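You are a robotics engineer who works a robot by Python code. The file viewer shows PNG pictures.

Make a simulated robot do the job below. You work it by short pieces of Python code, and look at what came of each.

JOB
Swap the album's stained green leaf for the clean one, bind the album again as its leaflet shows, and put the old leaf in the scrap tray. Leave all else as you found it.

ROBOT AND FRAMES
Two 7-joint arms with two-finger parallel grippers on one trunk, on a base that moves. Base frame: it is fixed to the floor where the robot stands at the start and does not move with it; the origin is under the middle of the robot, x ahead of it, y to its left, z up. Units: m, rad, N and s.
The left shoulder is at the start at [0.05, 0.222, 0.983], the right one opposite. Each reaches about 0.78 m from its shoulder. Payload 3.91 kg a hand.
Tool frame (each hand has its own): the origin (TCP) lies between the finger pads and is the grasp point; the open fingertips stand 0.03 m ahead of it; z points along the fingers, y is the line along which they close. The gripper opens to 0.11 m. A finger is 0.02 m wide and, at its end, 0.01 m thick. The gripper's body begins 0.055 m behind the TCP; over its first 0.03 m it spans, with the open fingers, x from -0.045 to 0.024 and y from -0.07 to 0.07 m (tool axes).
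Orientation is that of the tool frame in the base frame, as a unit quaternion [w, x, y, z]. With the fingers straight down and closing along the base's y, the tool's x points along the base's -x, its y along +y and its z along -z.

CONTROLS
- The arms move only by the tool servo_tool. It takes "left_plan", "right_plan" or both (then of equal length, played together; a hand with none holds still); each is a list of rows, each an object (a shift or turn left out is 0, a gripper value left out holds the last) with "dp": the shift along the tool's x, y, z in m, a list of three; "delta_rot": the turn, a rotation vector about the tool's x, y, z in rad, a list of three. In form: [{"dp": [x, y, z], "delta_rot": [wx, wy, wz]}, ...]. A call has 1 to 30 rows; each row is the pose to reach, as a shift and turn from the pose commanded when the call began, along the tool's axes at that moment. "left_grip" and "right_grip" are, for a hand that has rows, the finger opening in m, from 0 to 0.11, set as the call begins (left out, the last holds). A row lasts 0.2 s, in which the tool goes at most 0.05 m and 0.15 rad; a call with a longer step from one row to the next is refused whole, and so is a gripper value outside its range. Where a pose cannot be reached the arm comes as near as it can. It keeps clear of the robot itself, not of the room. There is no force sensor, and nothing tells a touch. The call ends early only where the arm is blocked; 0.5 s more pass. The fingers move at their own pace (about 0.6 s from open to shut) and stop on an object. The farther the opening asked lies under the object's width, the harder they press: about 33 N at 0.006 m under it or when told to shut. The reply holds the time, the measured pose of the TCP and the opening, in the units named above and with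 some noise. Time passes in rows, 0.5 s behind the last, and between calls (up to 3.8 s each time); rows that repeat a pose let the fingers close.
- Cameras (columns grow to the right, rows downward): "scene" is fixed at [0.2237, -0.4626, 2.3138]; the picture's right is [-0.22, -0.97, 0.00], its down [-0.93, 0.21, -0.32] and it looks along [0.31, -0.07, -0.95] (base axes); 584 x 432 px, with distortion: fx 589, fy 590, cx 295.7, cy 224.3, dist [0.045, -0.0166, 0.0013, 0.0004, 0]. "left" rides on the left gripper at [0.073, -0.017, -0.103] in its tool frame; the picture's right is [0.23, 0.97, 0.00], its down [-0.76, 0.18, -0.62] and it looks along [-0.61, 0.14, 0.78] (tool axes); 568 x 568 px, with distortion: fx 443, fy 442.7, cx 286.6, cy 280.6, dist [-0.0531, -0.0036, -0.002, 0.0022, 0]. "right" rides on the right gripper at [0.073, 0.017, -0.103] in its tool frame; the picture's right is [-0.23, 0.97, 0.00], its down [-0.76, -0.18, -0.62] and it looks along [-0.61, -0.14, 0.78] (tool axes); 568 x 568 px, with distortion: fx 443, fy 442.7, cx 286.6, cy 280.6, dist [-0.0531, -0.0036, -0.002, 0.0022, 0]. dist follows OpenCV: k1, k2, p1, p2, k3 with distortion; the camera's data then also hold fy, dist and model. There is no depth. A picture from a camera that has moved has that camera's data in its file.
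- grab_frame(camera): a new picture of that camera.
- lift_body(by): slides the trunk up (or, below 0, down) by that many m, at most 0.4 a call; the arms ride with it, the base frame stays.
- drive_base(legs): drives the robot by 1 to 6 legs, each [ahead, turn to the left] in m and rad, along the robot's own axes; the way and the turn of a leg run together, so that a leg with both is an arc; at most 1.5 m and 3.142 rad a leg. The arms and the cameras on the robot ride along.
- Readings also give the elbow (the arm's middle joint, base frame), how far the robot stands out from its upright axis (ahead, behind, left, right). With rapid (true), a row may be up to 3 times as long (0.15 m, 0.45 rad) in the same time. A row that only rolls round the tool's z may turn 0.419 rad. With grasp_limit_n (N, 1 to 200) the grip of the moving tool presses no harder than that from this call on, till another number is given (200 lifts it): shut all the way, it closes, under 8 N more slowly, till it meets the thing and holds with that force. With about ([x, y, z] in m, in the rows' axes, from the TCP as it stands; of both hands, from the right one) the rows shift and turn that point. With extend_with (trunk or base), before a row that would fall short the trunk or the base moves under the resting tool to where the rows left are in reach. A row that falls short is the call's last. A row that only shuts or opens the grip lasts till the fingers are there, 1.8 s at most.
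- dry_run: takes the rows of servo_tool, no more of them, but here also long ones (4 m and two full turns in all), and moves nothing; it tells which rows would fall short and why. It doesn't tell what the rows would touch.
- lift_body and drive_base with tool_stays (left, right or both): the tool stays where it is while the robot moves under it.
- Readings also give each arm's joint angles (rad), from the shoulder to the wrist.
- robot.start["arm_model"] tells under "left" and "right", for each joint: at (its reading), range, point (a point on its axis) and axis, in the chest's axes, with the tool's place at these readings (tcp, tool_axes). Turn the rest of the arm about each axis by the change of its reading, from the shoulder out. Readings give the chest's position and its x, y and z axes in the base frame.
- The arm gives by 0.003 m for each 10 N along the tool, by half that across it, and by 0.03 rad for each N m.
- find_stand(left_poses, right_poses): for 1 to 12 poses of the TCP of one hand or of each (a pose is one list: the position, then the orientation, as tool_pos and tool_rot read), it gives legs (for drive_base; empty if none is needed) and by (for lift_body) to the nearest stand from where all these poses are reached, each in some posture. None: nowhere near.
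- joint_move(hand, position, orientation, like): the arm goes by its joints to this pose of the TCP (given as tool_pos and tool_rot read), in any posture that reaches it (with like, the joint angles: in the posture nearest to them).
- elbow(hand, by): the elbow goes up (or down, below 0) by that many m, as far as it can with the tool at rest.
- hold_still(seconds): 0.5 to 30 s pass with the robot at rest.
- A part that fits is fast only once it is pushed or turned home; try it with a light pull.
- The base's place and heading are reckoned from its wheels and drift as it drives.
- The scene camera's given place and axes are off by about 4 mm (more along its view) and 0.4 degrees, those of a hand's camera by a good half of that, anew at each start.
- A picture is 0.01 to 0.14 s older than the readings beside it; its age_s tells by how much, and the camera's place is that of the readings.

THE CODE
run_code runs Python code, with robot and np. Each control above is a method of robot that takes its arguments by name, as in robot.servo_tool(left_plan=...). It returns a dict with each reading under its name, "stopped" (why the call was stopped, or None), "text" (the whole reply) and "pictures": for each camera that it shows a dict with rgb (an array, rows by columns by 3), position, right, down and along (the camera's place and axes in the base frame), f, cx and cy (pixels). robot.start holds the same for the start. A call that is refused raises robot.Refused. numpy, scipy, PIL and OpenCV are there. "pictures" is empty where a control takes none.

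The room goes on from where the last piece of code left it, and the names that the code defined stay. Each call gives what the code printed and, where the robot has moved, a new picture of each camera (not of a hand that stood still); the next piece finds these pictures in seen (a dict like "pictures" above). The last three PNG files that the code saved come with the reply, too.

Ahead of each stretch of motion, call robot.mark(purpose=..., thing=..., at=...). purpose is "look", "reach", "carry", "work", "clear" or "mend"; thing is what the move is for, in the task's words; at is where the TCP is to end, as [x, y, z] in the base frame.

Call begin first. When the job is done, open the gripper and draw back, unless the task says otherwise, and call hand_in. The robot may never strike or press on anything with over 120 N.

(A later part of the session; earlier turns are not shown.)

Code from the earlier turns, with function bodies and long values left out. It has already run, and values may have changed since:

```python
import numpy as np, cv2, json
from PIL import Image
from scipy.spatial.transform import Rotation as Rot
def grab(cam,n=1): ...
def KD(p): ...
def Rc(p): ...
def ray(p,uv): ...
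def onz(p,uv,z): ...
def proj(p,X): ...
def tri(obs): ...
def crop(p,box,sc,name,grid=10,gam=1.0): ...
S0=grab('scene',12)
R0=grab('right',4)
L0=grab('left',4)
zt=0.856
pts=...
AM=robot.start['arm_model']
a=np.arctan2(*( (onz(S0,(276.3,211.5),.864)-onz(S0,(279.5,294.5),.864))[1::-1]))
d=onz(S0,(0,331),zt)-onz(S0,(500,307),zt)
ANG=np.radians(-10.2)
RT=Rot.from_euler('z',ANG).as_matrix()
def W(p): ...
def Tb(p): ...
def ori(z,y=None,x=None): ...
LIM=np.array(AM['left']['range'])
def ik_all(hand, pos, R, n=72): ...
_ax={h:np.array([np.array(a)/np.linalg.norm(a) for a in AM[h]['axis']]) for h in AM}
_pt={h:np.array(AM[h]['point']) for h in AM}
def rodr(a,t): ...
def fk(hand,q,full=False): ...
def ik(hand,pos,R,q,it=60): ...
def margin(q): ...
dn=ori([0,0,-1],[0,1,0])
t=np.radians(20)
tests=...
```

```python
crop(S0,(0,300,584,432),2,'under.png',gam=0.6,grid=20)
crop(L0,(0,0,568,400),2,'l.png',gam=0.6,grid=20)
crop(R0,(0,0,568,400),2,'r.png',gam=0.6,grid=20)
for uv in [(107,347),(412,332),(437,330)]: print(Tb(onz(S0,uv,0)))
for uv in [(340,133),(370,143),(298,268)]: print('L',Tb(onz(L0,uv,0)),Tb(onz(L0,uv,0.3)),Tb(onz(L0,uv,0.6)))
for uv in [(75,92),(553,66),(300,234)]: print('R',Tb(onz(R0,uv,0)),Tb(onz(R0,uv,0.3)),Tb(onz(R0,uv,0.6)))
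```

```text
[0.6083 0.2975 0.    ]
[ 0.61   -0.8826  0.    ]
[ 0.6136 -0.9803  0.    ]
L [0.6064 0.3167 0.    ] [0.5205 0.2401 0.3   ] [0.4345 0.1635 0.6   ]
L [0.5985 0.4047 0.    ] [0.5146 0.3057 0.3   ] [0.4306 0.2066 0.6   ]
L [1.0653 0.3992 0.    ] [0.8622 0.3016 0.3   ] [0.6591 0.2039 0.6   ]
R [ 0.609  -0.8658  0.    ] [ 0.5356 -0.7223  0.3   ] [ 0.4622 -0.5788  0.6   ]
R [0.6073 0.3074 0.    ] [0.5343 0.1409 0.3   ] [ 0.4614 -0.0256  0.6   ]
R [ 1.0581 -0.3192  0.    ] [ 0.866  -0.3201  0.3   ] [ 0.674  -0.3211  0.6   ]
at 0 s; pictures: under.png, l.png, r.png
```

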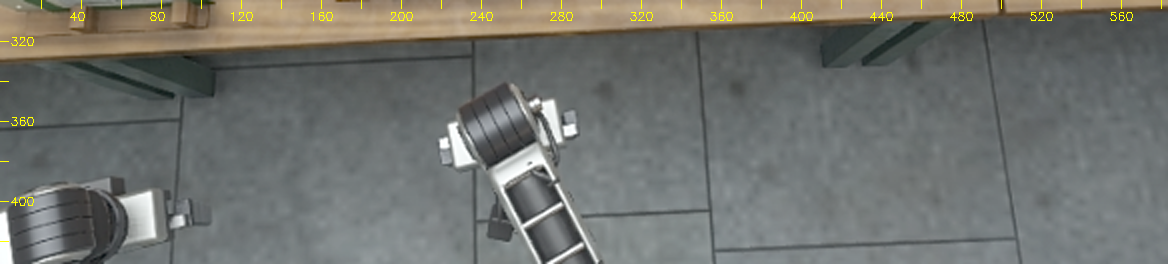

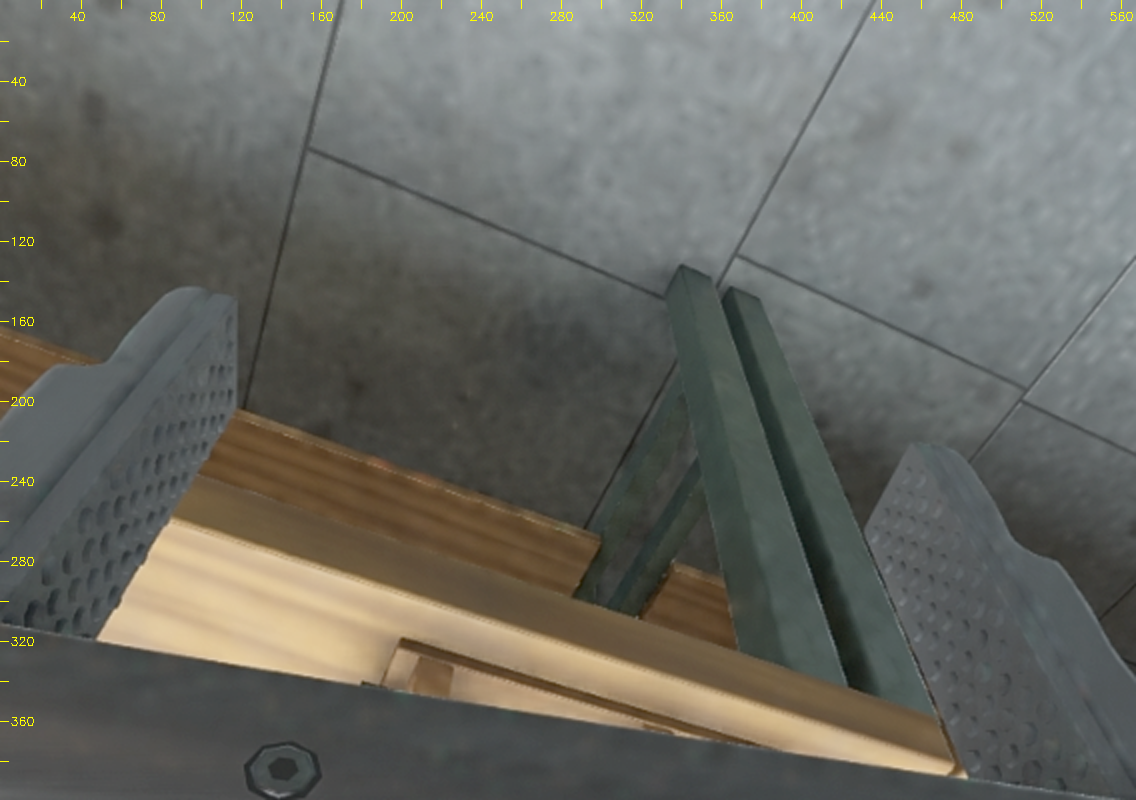

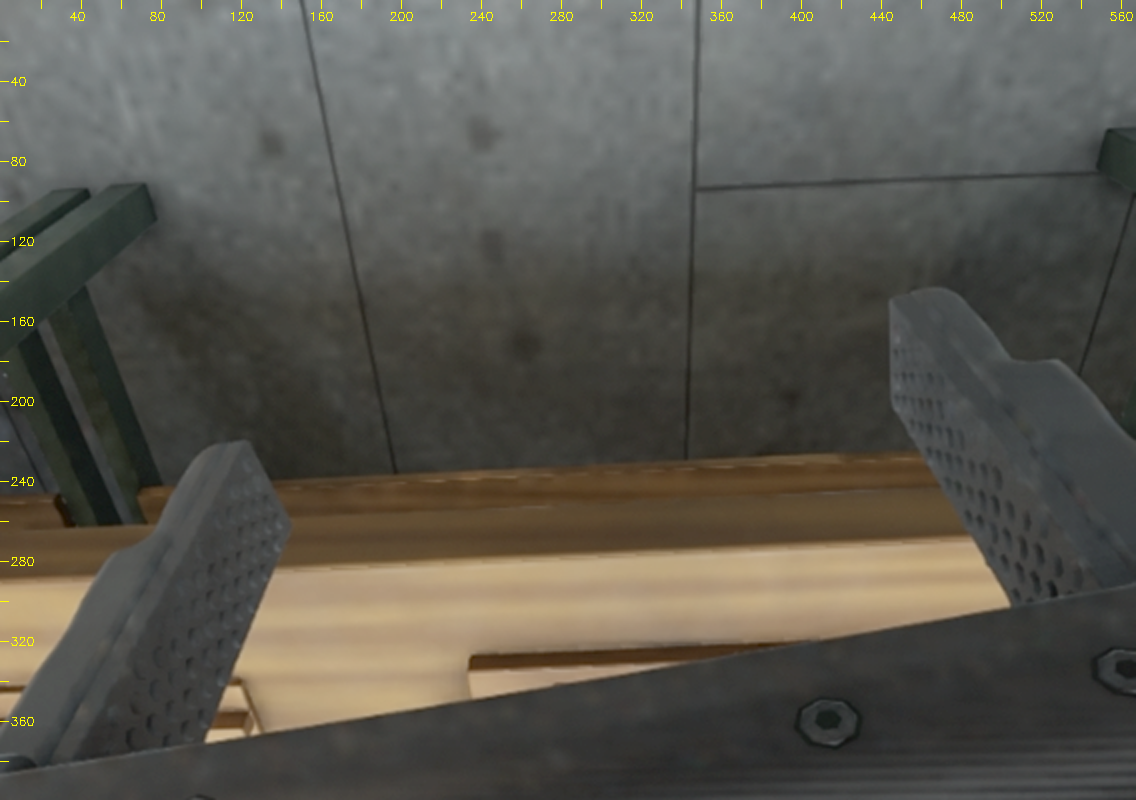

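```python
def brief(r):
    for k in ('stopped','time','left_tool_pos','left_tool_rot','left_opening','right_tool_pos','right_tool_rot','right_opening','robot x, y, heading','chest position','stands out'):
        if k in r: print(k,r[k])
tu,tv=0.26,-0.25
robot.mark(purpose='reach',thing='album',at=list(W((tu+0.341,tv-0.014,1.22))))
r=robot.lift_body(by=0.15)
h0=0.004-ANG; th=np.arctan2(tv,tu)
r=robot.drive_base(legs=[[0,th-h0],[float(np.hypot(tu,tv)),0],[0,-th]])
print(r['text'])
```

```text
time: 9.4
left_tool_pos: [0.5566, -0.3643, 1.2229]
left_tool_rot: [-0.001, 0.082, 0.997, 0.0]
left_opening: 0.11
left_joint angles: [2.073, 0.129, -1.215, 1.433, -1.084, 2.011, -1.635]
left_elbow: [0.5665, -0.1064, 1.281]
right_tool_pos: [0.4964, -0.74, 1.1828]
right_tool_rot: [0.0, 0.082, 0.997, 0.001]
right_opening: 0.1099
right_joint angles: [0.012, 2.215, 0.283, 1.709, 2.258, -1.721, 0.283]
right_elbow: [0.2138, -0.7567, 1.317]
trunk travel left (down, up): [-0.375, 0.108]
robot x, y, heading: [0.2211, -0.2936, -0.164]
stands out: [0.388, 0.293, 0.307, 0.527]
chest position: [0.2219, -0.2954, 1.133]
chest axes: [[0.9866, -0.1633, 0.0], [0.1633, 0.9866, -0.0001], [0.0001, 0.0001, 1.0]]
at 9 s; pictures: scene, right, left
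```

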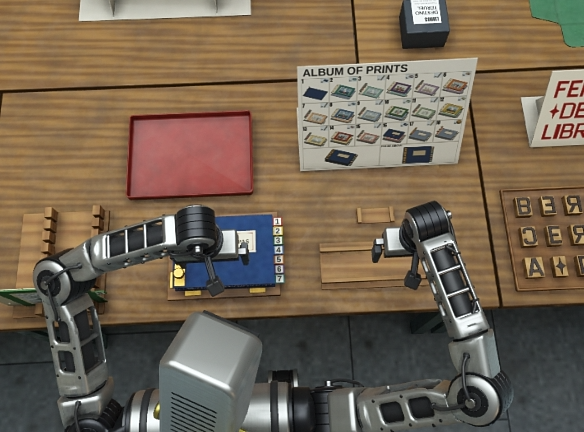

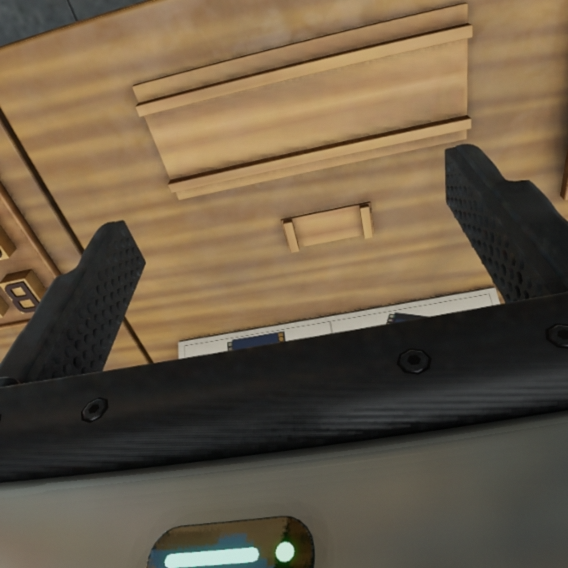

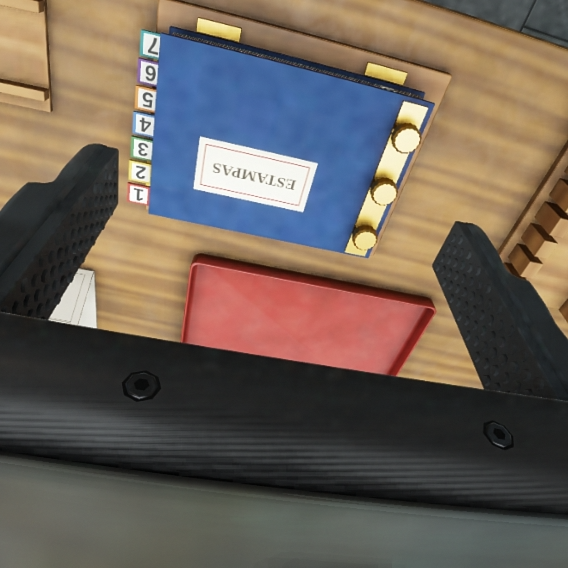

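```python
L1=grab('left',8); R1=grab('right',8); S1=grab('scene',4)
crop(L1,(320,50,470,270),5,'l.png')
crop(L1,(110,0,330,230),5,'l2.png')
crop(R1,(110,0,500,270),3,'r.png')
```

```text
at 9 s; pictures: l.png, l2.png, r.png
```

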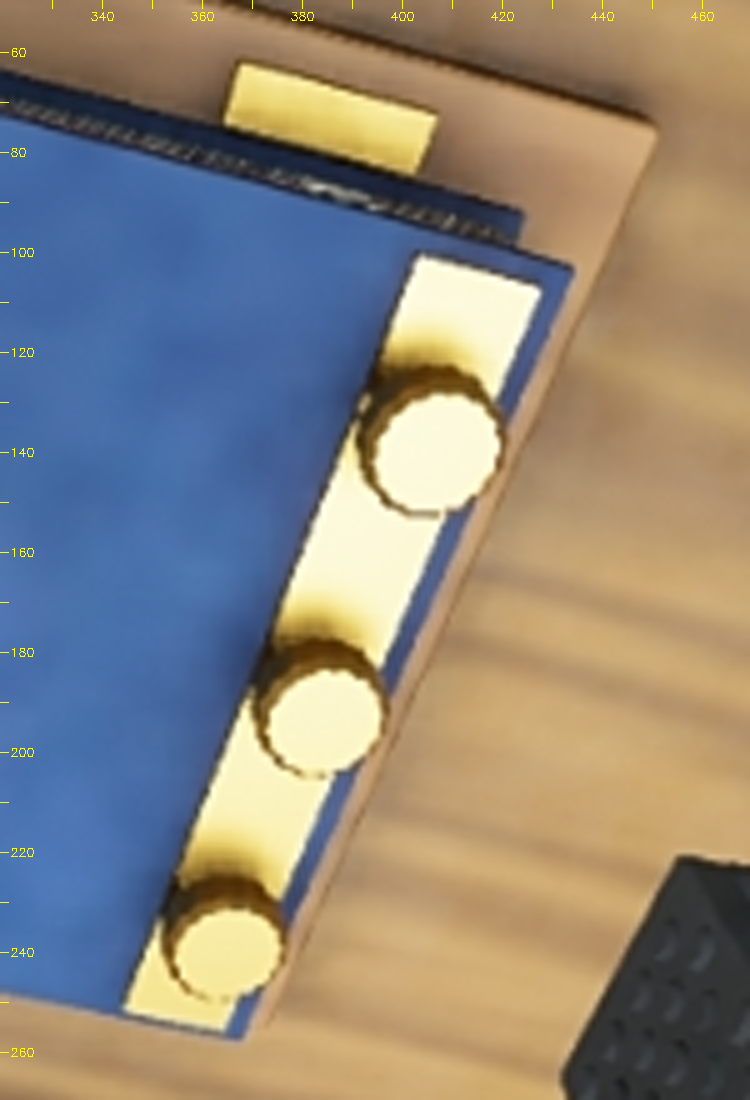

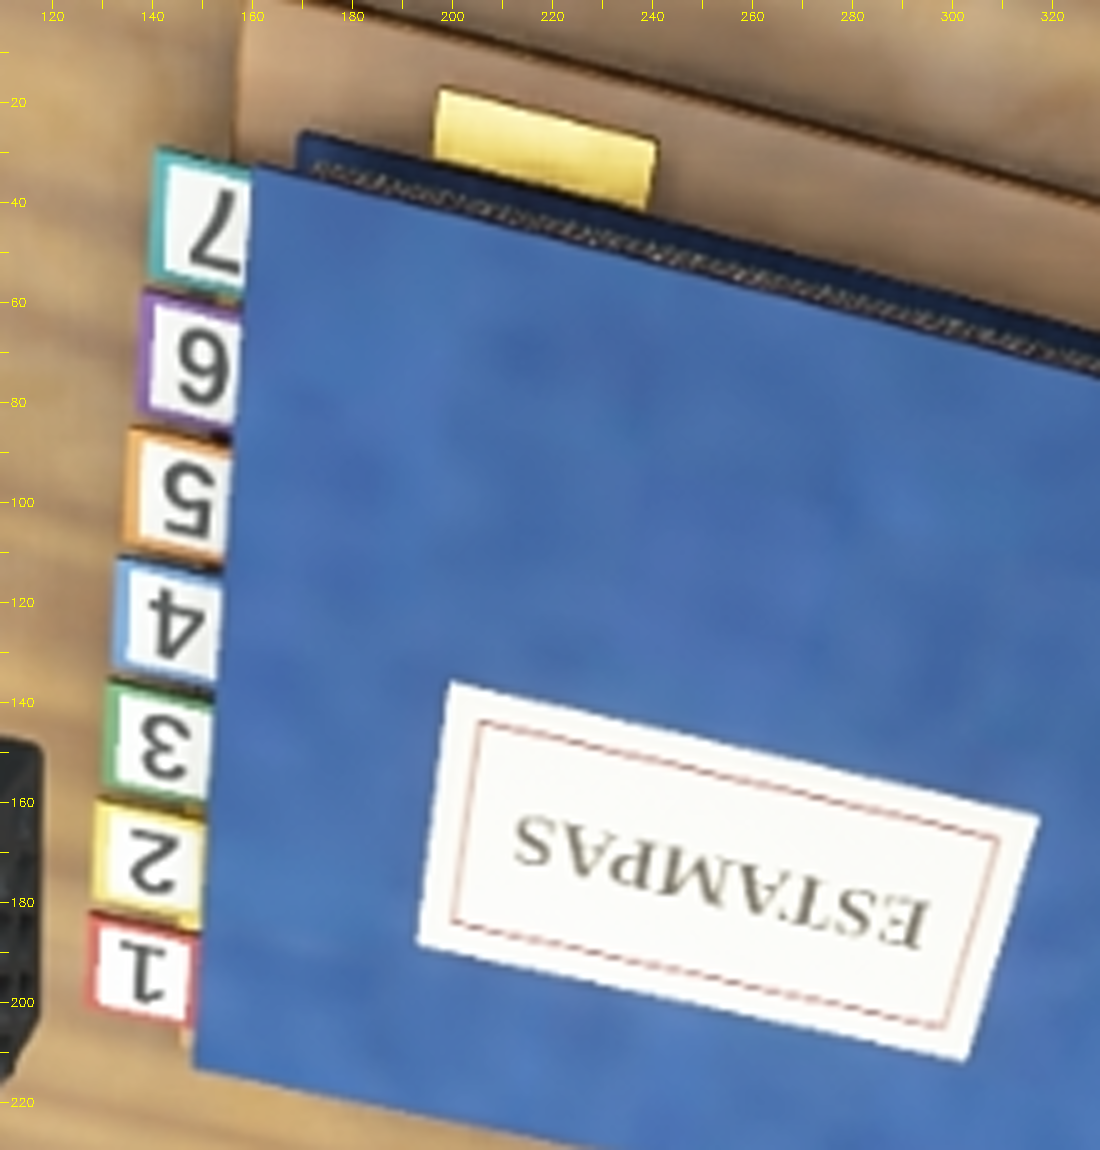

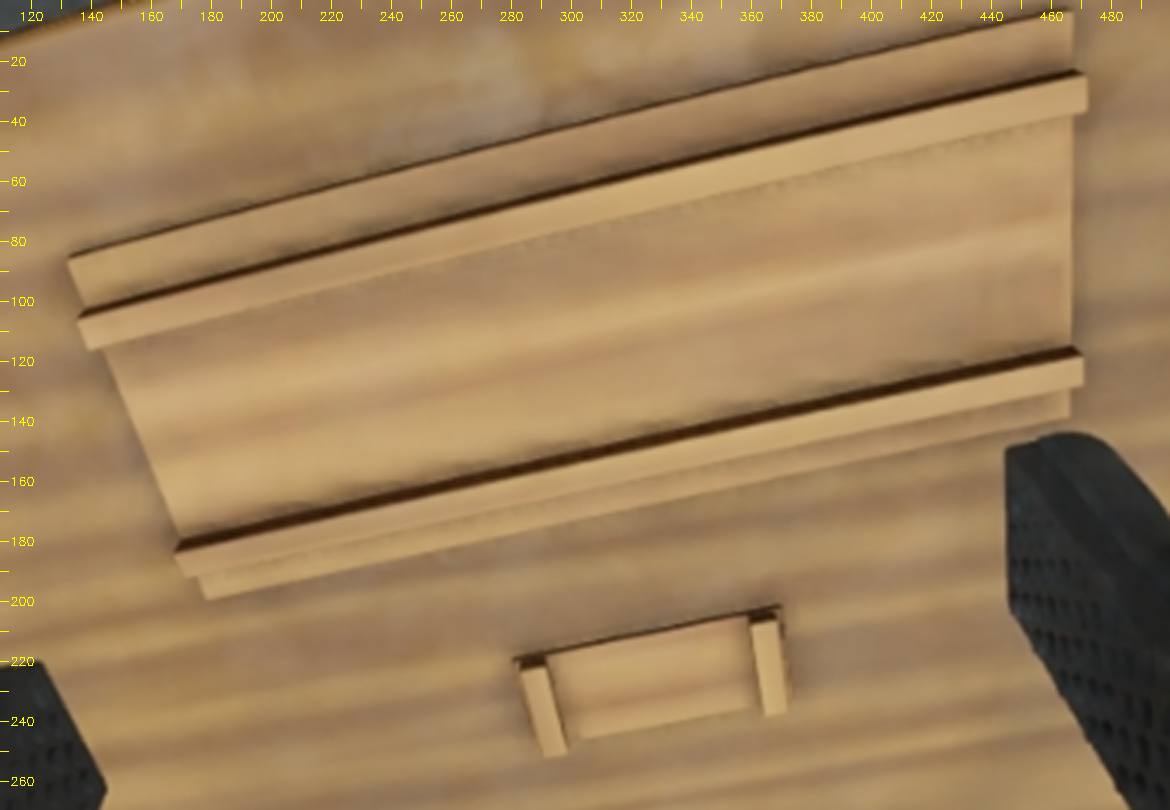

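```python
def q2R(q): return Rot.from_quat([q[1],q[2],q[3],q[0]]).as_matrix()
def R2q(R):
    q=Rot.from_matrix(R).as_quat(); return [float(q[3]),float(q[0]),float(q[1]),float(q[2])]
def rd(n=1):
    rs=[robot.grab_frame(camera='scene') for _ in range(n)]
    return rs
last=robot.grab_frame(camera='scene'); print(last.keys())
def meas(hand,n=6):
    rs=rd(n)
    p=np.mean([r[hand+'_tool_pos'] for r in rs],0)
    R=Rot.from_matrix([q2R(r[hand+'_tool_rot']) for r in rs]).mean().as_matrix()
    return Tb(p),RT.T@R
for r in rd(4): print(r.get('right_tool_pos'),r.get('right_tool_rot'),r.get('right_opening'))
```

```text
dict_keys(['stopped', 'text', 'taken', 'pictures'])
None None None
None None None
None None None
None None None
at 9 s; pictures: none, as the robot has not moved
```

```python
print(last['text'],last['taken'])
for h in ('left','right'):
    for i in range(4):
        p=robot.grab_frame(camera=h)['pictures'][h]; print(h,p['position'],p['right'],p['along'])
for h in ('left','right'):
    for rr in (robot.start,r if 'left_tool_pos' in r else None):
        if rr is None: continue
        p=rr['pictures'][h]; R=q2R(rr[h+'_tool_rot']); print(h,R.T@(p['position']-np.array(rr[h+'_tool_pos'])),(R.T@Rc(p)).T)
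```

```text
taken 
left [ 0.4814 -0.3701  1.3252] [-0.0654  0.9979 -0.001 ] [ 0.6215  0.0399 -0.7824]
left [ 0.4814 -0.3701  1.3252] [-0.0654  0.9979 -0.001 ] [ 0.6215  0.0399 -0.7824]
left [ 0.4814 -0.3701  1.3252] [-0.0654  0.9979 -0.001 ] [ 0.6215  0.0399 -0.7824]
left [ 0.4814 -0.3701  1.3252] [-0.0654  0.9979 -0.001 ] [ 0.6215  0.0399 -0.7824]
right [ 0.427  -0.71    1.2857] [0.3819 0.9242 0.0003] [ 0.5766 -0.238  -0.7816]
right [ 0.427  -0.71    1.2857] [0.3819 0.9242 0.0003] [ 0.5766 -0.238  -0.7816]
right [ 0.427  -0.71    1.2857] [0.3819 0.9242 0.0003] [ 0.5766 -0.238  -0.7816]
right [ 0.427  -0.71    1.2857] [0.3819 0.9242 0.0003] [ 0.5766 -0.238  -0.7816]
left [ 0.0726 -0.0177 -0.1022] [[ 0.2243  0.9745  0.0006]
 [-0.7624  0.1759 -0.6228]
 [-0.607   0.1392  0.7824]]
right [ 0.0735  0.0179 -0.1032] [[-0.2274  0.9738 -0.0004]
 [-0.761  -0.178  -0.6238]
 [-0.6075 -0.1416  0.7816]]
at 9 s; pictures: none, as the robot has not moved
```

```python
PAIRS={'left':[],'right':[]}
def logpair(rr):
    for h in PAIRS:
        if h in rr.get('pictures',{}) and h+'_tool_pos' in rr:
            p=rr['pictures'][h]; R=q2R(rr[h+'_tool_rot'])
            PAIRS[h].append((R.T@(np.array(p['position'])-np.array(rr[h+'_tool_pos'])),R.T@Rc(p)))
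logpair(robot.start)
def mount(h):
    w=[np.array([0.073,-0.017 if h=='left' else 0.017,-0.103])]*3+[a for a,b in PAIRS[h]]
    return np.mean(w,0),Rot.from_matrix([b for a,b in PAIRS[h]]).mean().as_matrix()
def tool_of(p,h):
    t,Rm=mount(h); R=Rc(p)@Rm.T; return Tb(np.array(p['position'])-R@t),RT.T@R
def now(h): return tool_of(robot.grab_frame(camera=h)['pictures'][h],h)
CMD={h:now(h) for h in PAIRS}
def rv(R): return Rot.from_matrix(R).as_rotvec()
def rot(axis,deg): 
    a=np.array(axis,float); return Rot.from_rotvec(a/np.linalg.norm(a)*np.radians(deg)).as_matrix()
def path(start,wps,v=0.04,w=0.13,smooth=False):
    # wps: (pos,R[,v[,w]]) in table axes; returns absolute poses, one per row
    out=[];p0,R0_=start
    for wp in wps:
        p1=np.array(wp[0],float) if wp[0] is not None else p0; R1_=wp[1] if wp[1] is not None else R0_
        vv=wp[2] if len(wp)>2 else v; ww=wp[3] if len(wp)>3 else w
        d=rv(R0_.T@R1_); n=int(max(1,np.ceil(np.linalg.norm(p1-p0)/vv-1e-6),np.ceil(np.linalg.norm(d)/ww-1e-6)))
        for i in range(1,n+1): out.append((p0+(p1-p0)*i/n,R0_@Rot.from_rotvec(d*i/n).as_matrix()))
        p0,R0_=p1,R1_
    return out
def rows(start,poses):
    p0,R0_=start
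    return [{'dp':[float(x) for x in R0_.T@(p-p0)],'delta_rot':[float(x) for x in rv(R0_.T@R)]} for p,R in poses]
LAST={}
def report(r,hands):
    s='t=%.1f'%r['time']
    if r['stopped']: s+=' STOPPED: '+str(r['stopped'])
    for h in hands:
        p,R=now(h)
        s+='\n %s at %s err(mm) %s rot(deg) %s open %.4f q %s'%(h,p.round(4),((p-CMD[h][0])*1e3).round(1),np.degrees(rv(R@CMD[h][1].T)).round(1),r[h+'_opening'],np.round(r[h+'_joint angles'],2))
    s+=' chest %s'%Tb(r['chest position']).round(3)
    print(s)
def play(left=None,right=None,lg=None,rg=None,quiet=False,**kw):
    global LAST
    P={h:list(x) for h,x in(('left',left),('right',right)) if x}
    n=max(len(x) for x in P.values())
    for h in P: P[h]+= [P[h][-1]]*(n-len(P[h]))
    nch=int(np.ceil(n/30)); sz=int(np.ceil(n/nch))
    for i in range(0,n,sz):
        a=dict(kw)
        for h in P:
            a[h+'_plan']=rows(CMD[h],P[h][i:i+sz])
            g=lg if h=='left' else rg
            if g is not None and i==0: a[h+'_grip']=float(g)
        r=robot.servo_tool(**a); LAST=r; logpair(r)
        for h in P: CMD[h]=P[h][i:i+sz][-1]
        if r['stopped'] or 'short' in r['text']:
            print(r['text']); report(r,P); raise RuntimeError('stopped')
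    if not quiet: report(r,P)
    return r
def go(h,wps,g=None,v=0.04,w=0.13,**kw):
    ps=path(CMD[h],wps,v,w)
    return play(**{h:ps,('lg' if h=='left' else 'rg'):g},**kw)
def dry(h,wps):
    ps=path(CMD[h],wps,0.08,0.25)
    if len(ps)>30: ps=path(CMD[h],wps,0.2,0.6)
    r=robot.dry_run(**{h+'_plan':rows(CMD[h],ps)}); print(r['text'][:900])
def mark(purpose,thing,at): robot.mark(purpose=purpose,thing=thing,at=[float(x) for x in W(at)])
def lookpose(h,cam,target,uv=(286,140),up=(0,0,1),flip=True):
    # tool pose that puts target at pixel uv
    t,Rm=mount(h); d=np.array(target,float)-cam; d/=np.linalg.norm(d)
    c=np.array([(uv[0]-286.6)/443,(uv[1]-280.6)/443,1.]); c/=np.linalg.norm(c)
    A=ori(c,y=[0,1,0]); B=ori(d,y=np.array(up)*(1 if flip else -1))
    R=B@A.T@Rm.T; return np.array(cam)-R@t,R
print(CMD)
pr=lookpose('right',np.array([0.60,-0.667,1.15]),(0.98,-0.667,0.97),(290,135)); print(pr)
dry('right',[pr])
```

```text
{'left': (array([ 0.6119, -0.2606,  1.2224]), array([[-0.9999, -0.0173,  0.    ],
       [-0.0173,  0.9999, -0.0004],
       [-0.    , -0.0004, -1.    ]])), 'right': (array([ 0.6194, -0.6393,  1.1826]), array([[-0.9999, -0.0156, -0.0001],
       [-0.0156,  0.9999, -0.0001],
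       [ 0.0001, -0.0001, -1.    ]]))}
(array([ 0.7257, -0.6682,  1.1286]), array([[-0.6993, -0.1552,  0.6978],
       [-0.2228,  0.9748, -0.0064],
       [-0.6793, -0.1599, -0.7163]]))
every row is in reach
at 9 s; pictures: scene
```

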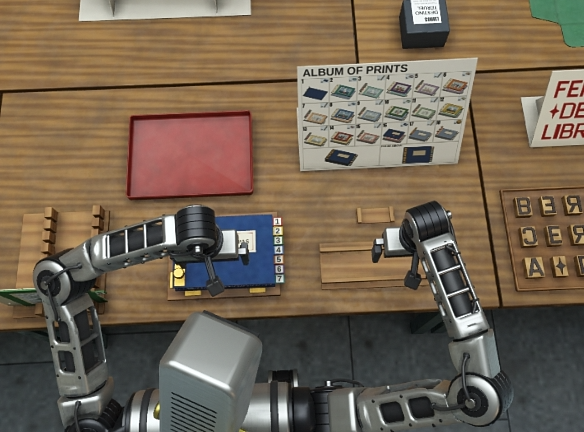

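```python
def chest(): 
    return Tb(LAST['chest position']),RT.T@np.array(LAST['chest axes']).T
LAST={'chest position':[0.2219,-0.2954,1.133],'chest axes':[[0.9866,-0.1633,0.0],[0.1633,0.9866,0],[0,0,1.0]],'left_joint angles':[2.073,0.129,-1.215,1.433,-1.084,2.011,-1.635],'right_joint angles':[0.012,2.215,0.283,1.709,2.258,-1.721,0.283]}
def sim(h,poses,q=None,verbose=True,step=1):
    c,Rch=chest(); q=np.array(LAST[h+'_joint angles']) if q is None else q
    for i,(p,R) in enumerate(poses):
        q,e=ik(h,Rch.T@(p-c),Rch.T@R,q)
        if verbose and (i%step==0 or i==len(poses)-1): print(i,p.round(3),'e%.4f'%e,q.round(2),'elbow',(Rch@fk(h,q,True)[2][3]+c).round(2))
    return q
def sols(h,p,R,n=30,c=None,top=6):
    c0,Rch=chest(); c=c0 if c is None else np.array(c)
    ss=ik_all(h,Rch.T@(np.array(p)-c),Rch.T@R,n)
    for q in sorted(ss,key=margin,reverse=True)[:top]: print('  ',q.round(2),'m%.2f'%margin(q),'elbow',(Rch@fk(h,q,True)[2][3]+c).round(2))
    if not ss: print('   none')
    return ss
print(chest())
pl=lookpose('left',np.array([0.50,-0.07,0.97]),(0.64,-0.2,0.88),(290,150)); print(pl, pl[0]-0.19*pl[1][:,2])
sols('left',*pl)
sim('left',path(CMD['left'],[pl]),step=2)
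dry('left',[pl])
```

```text
(array([ 0.2707, -0.2514,  1.133 ]), array([[ 0.9999, -0.014 ,  0.    ],
       [ 0.014 ,  0.9999,  0.    ],
       [ 0.    ,  0.    ,  1.    ]]))
(array([ 0.5911, -0.1553,  0.9452]), array([[-0.368 ,  0.7883,  0.4931],
       [ 0.6542,  0.5964, -0.4652],
       [-0.6608,  0.1514, -0.7351]])) [ 0.4974 -0.0669  1.0849]
   none
0 [ 0.61  -0.25   1.195] e0.0000 [ 2.02  0.21 -1.21  1.62 -1.15  1.93 -1.67] elbow [0.58 0.02 1.27]
2 [ 0.606 -0.229  1.139] e0.0000 [ 1.9   0.36 -1.22  1.95 -1.32  1.79 -1.77] elbow [0.58 0.06 1.23]
4 [ 0.601 -0.208  1.084] e0.0000 [ 1.78  0.51 -1.26  2.23 -1.54  1.65 -1.88] elbow [0.58 0.1  1.19]
6 [ 0.597 -0.187  1.028] e0.0001 [ 1.62  0.69 -1.34  2.46 -1.83  1.49 -2.05] elbow [0.56 0.15 1.15]
8 [ 0.593 -0.166  0.973] e0.0218 [ 1.58  0.89 -1.63  2.51 -2.14  1.15 -2.28] elbow [0.52 0.19 1.13]
9 [ 0.591 -0.155  0.945] e0.0268 [ 1.49  1.   -1.74  2.51 -2.34  0.96 -2.42] elbow [0.49 0.21 1.12]
left hand would fall short: row 4, 5 (row 4: joint 4 at its end (1 is at the shoulder); short by 0.011 m and 0.035 rad; the last pose is in reach with the trunk moved by 0.1 m; with extend_with the robot looks for a place from which the rows are in reach)
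at 9 s; pictures: scene
```

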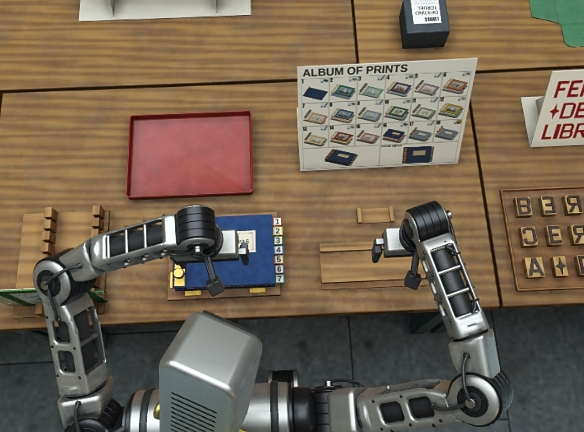

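```python
mark('look','leaflet',pr[0])
go('right',[pr])
R2=grab('right',10)
a=R2['rgb'][0:330][::-1,::-1]
Image.fromarray(cv2.resize(a,None,fx=2.6,fy=2.6,interpolation=cv2.INTER_CUBIC)).save('leaflet.png')
```

```text
t=11.4
 right at [ 0.7244 -0.6688  1.1278] err(mm) [-1.4 -0.7 -0.8] rot(deg) [ 0.2 -0.1 -0. ] open 0.1099 q [ 0.32  1.74  0.03  1.98  1.52 -1.12  0.25] chest [ 0.271 -0.251  1.133]
at 11 s; pictures: scene, right, leaflet.png
```

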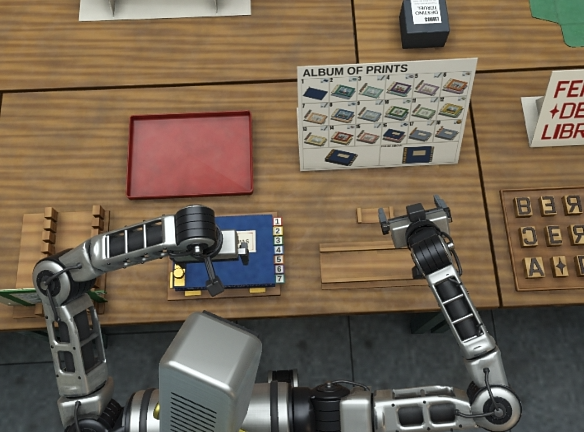

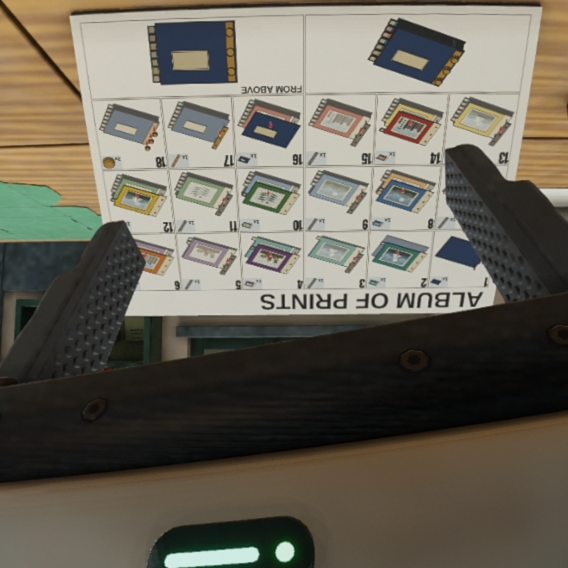

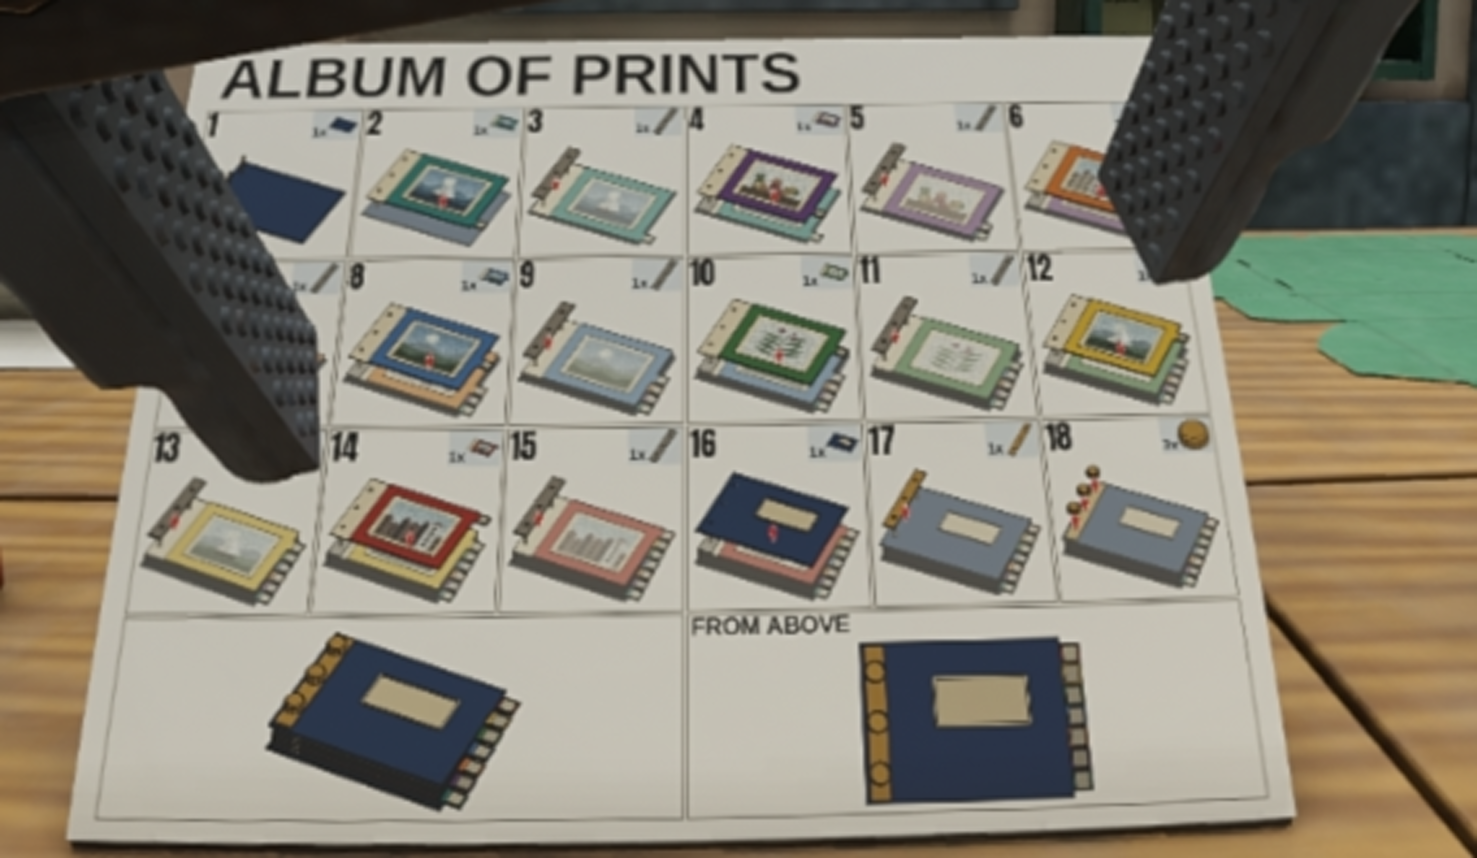

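```python
def cropf(p,box,sc,name,gam=1):
    x0,y0,x1,y1=box; a=p['rgb'][y0:y1,x0:x1][::-1,::-1]; a=(255*(a/255.)**gam).astype(np.uint8)
    Image.fromarray(cv2.resize(a,None,fx=sc,fy=sc,interpolation=cv2.INTER_CUBIC)).save(name)
cropf(R2,(90,90,310,235),6,'a.png')
cropf(R2,(300,10,530,170),6,'b.png')
```

```text
at 11 s; pictures: a.png, b.png
```

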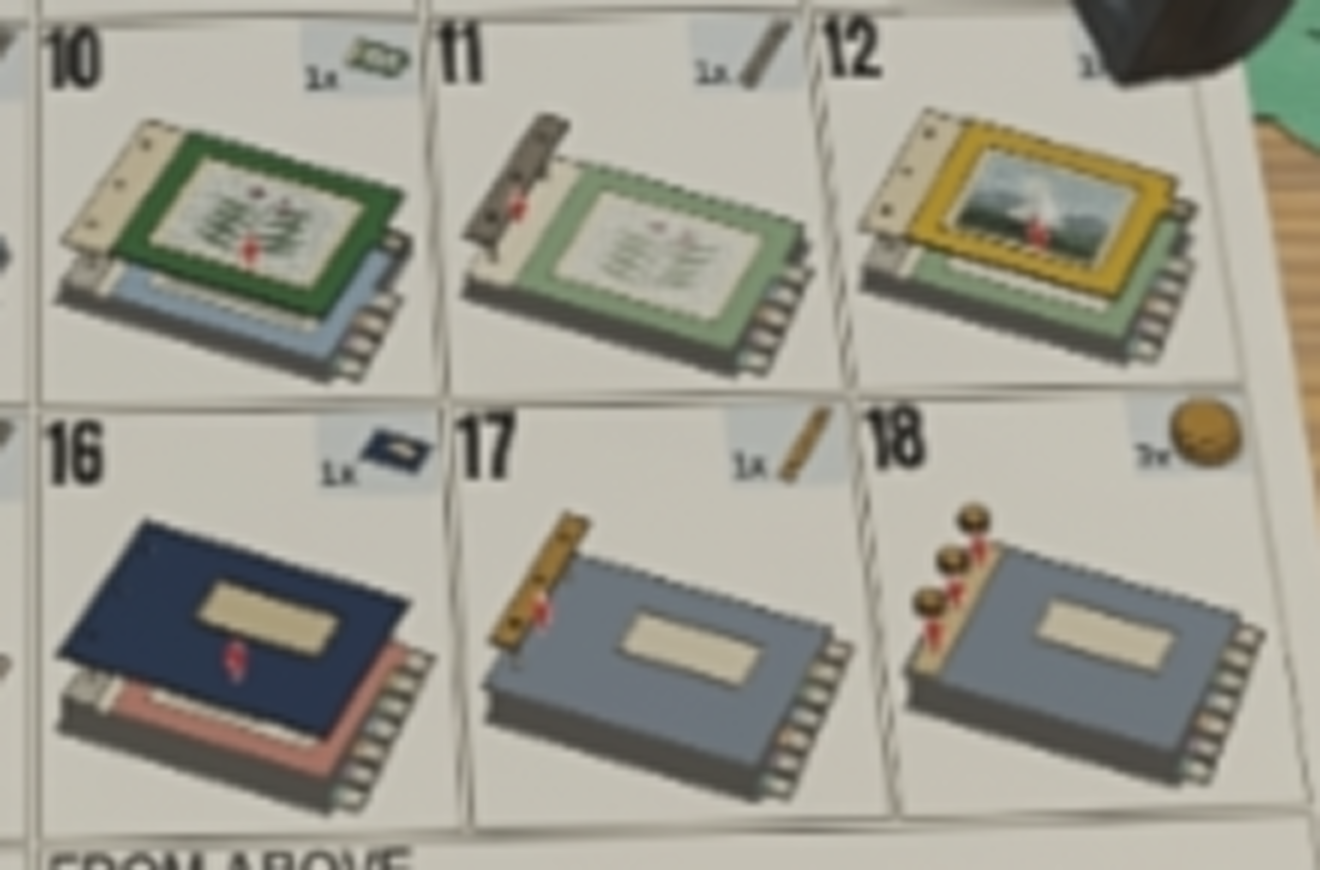

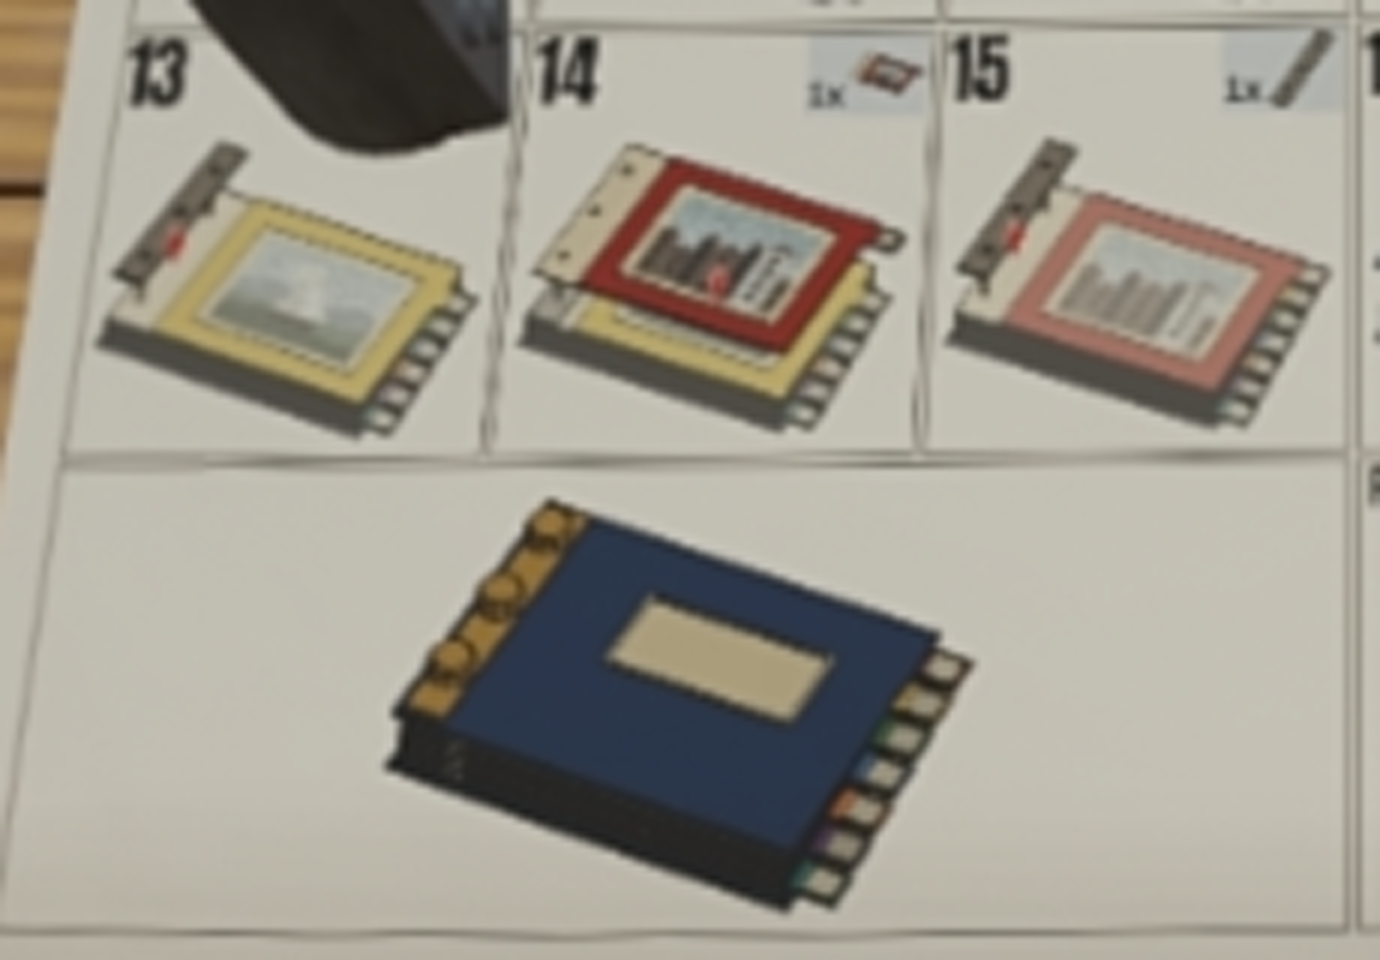

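```python
pr=lookpose('right',np.array([0.61,-0.60,0.965]),(0.695,-0.385,0.885),(290,150)); print(pr, pr[0]-0.19*pr[1][:,2])
sim('right',path(CMD['right'],[pr]),step=3)
dry('right',[pr])
pl=(np.array([0.72,0.05,1.15]),ori([0,0,-1],x=[0,1,0]))
sim('left',path(CMD['left'],[pl]),step=3)
dry('left',[pl])
```

```text
(array([ 0.6578, -0.4823,  0.9535]), array([[-0.0296, -0.9589,  0.2823],
       [-0.6807,  0.2261,  0.6967],
       [-0.7319, -0.1716, -0.6594]])) [ 0.6041 -0.6147  1.0788]
0 [ 0.719 -0.65   1.111] e0.0001 [ 0.53  1.71 -0.21  2.03  1.56 -1.06  0.15] elbow [ 0.33 -0.77  1.18]
3 [ 0.699 -0.594  1.059] e0.0000 [ 0.65  1.78 -0.55  2.13  1.8  -0.77 -0.25] elbow [ 0.31 -0.77  1.18]
6 [ 0.678 -0.538  1.006] e0.0000 [ 0.65  1.69 -0.7   2.16  1.97 -0.7  -0.7 ] elbow [ 0.33 -0.77  1.16]
9 [ 0.658 -0.482  0.954] e0.0000 [ 0.61  1.49 -0.77  2.13  2.02 -0.79 -1.06] elbow [ 0.36 -0.77  1.11]
every row is in reach
0 [ 0.62  -0.237  1.217] e0.0000 [ 2.06  0.2  -1.23  1.49 -1.09  2.01 -1.78] elbow [0.57 0.02 1.28]
3 [ 0.645 -0.165  1.2  ] e0.0000 [ 2.02  0.42 -1.28  1.59 -1.1   2.01 -2.29] elbow [0.56 0.08 1.26]
6 [ 0.67  -0.093  1.183] e0.0000 [ 2.01  0.62 -1.34  1.63 -1.15  2.01 -2.85] elbow [0.54 0.13 1.24]
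9 [ 0.695 -0.022  1.167] e0.0827 [ 1.86  0.77 -1.21  1.84 -1.22  2.01 -3.  ] elbow [0.53 0.17 1.21]
12 [0.72 0.05 1.15] e0.1992 [ 1.77  0.83 -1.12  2.07 -1.24  2.01 -3.  ] elbow [0.52 0.18 1.18]
left hand would fall short: row 5, 6, 7 (row 5: joint 6, 7 at its end (1 is at the shoulder); short by 0.039 m and 0.175 rad; another posture of the arm reaches the last pose; with extend_with the robot looks for a place from which the rows are in reach)
at 11 s; pictures: scene
```

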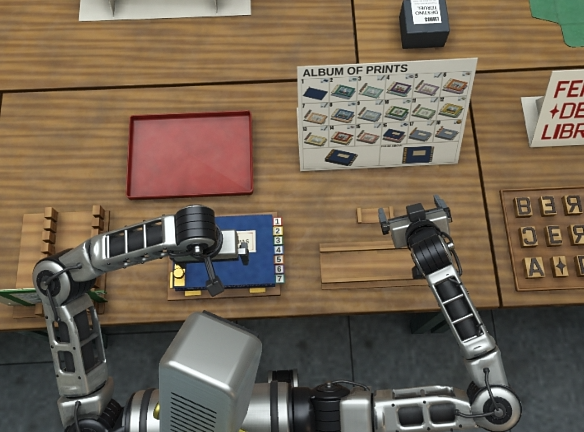

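```python
mark('look','album leaves',pr[0])
go('right',[pr])
R3=grab('right',10)
cropf(R3,(60,0,560,330),3,'a.png',0.8)
```

```text
t=14.1
 right at [ 0.6577 -0.4817  0.952 ] err(mm) [-0.1  0.6 -1.5] rot(deg) [ 0.3 -0.2 -0.2] open 0.1099 q [ 0.59  1.49 -0.77  2.13  2.02 -0.78 -1.07] chest [ 0.271 -0.252  1.136]
at 14 s; pictures: scene, right, a.png
```

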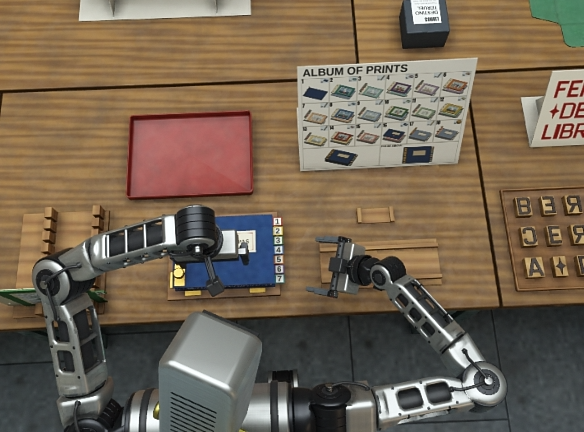

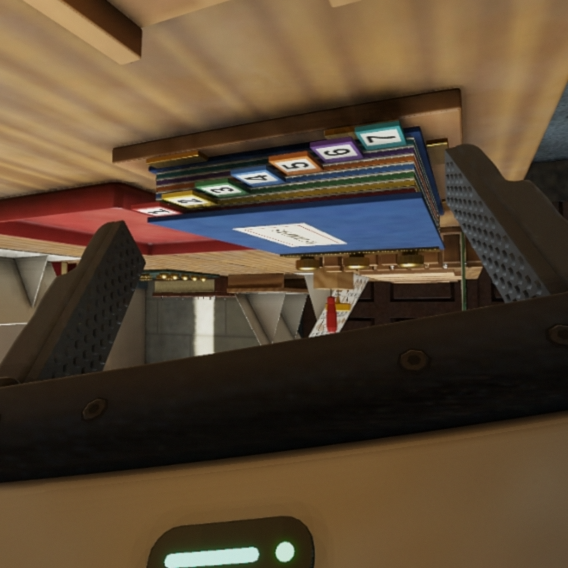

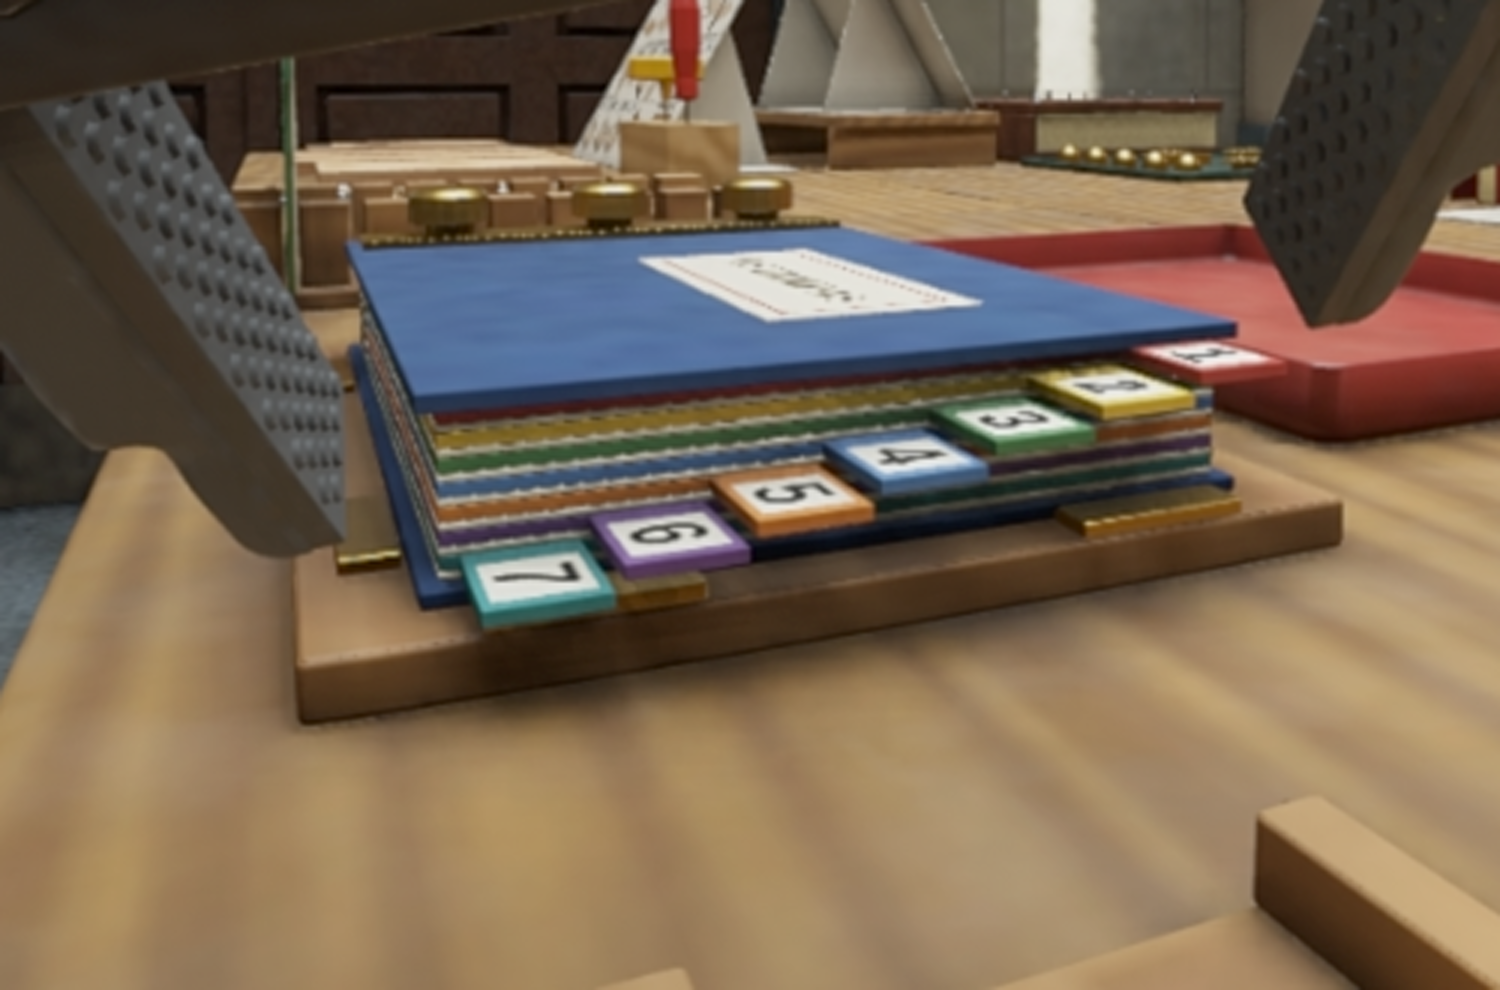

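```python
crop(R3,(330,80,480,280),6,'a.png',gam=0.7)
crop(R3,(100,125,340,260),6,'b.png',gam=0.7)
crop(R3,(280,235,480,320),7,'c.png',gam=0.7)
```

```text
at 14 s; pictures: a.png, b.png, c.png
```

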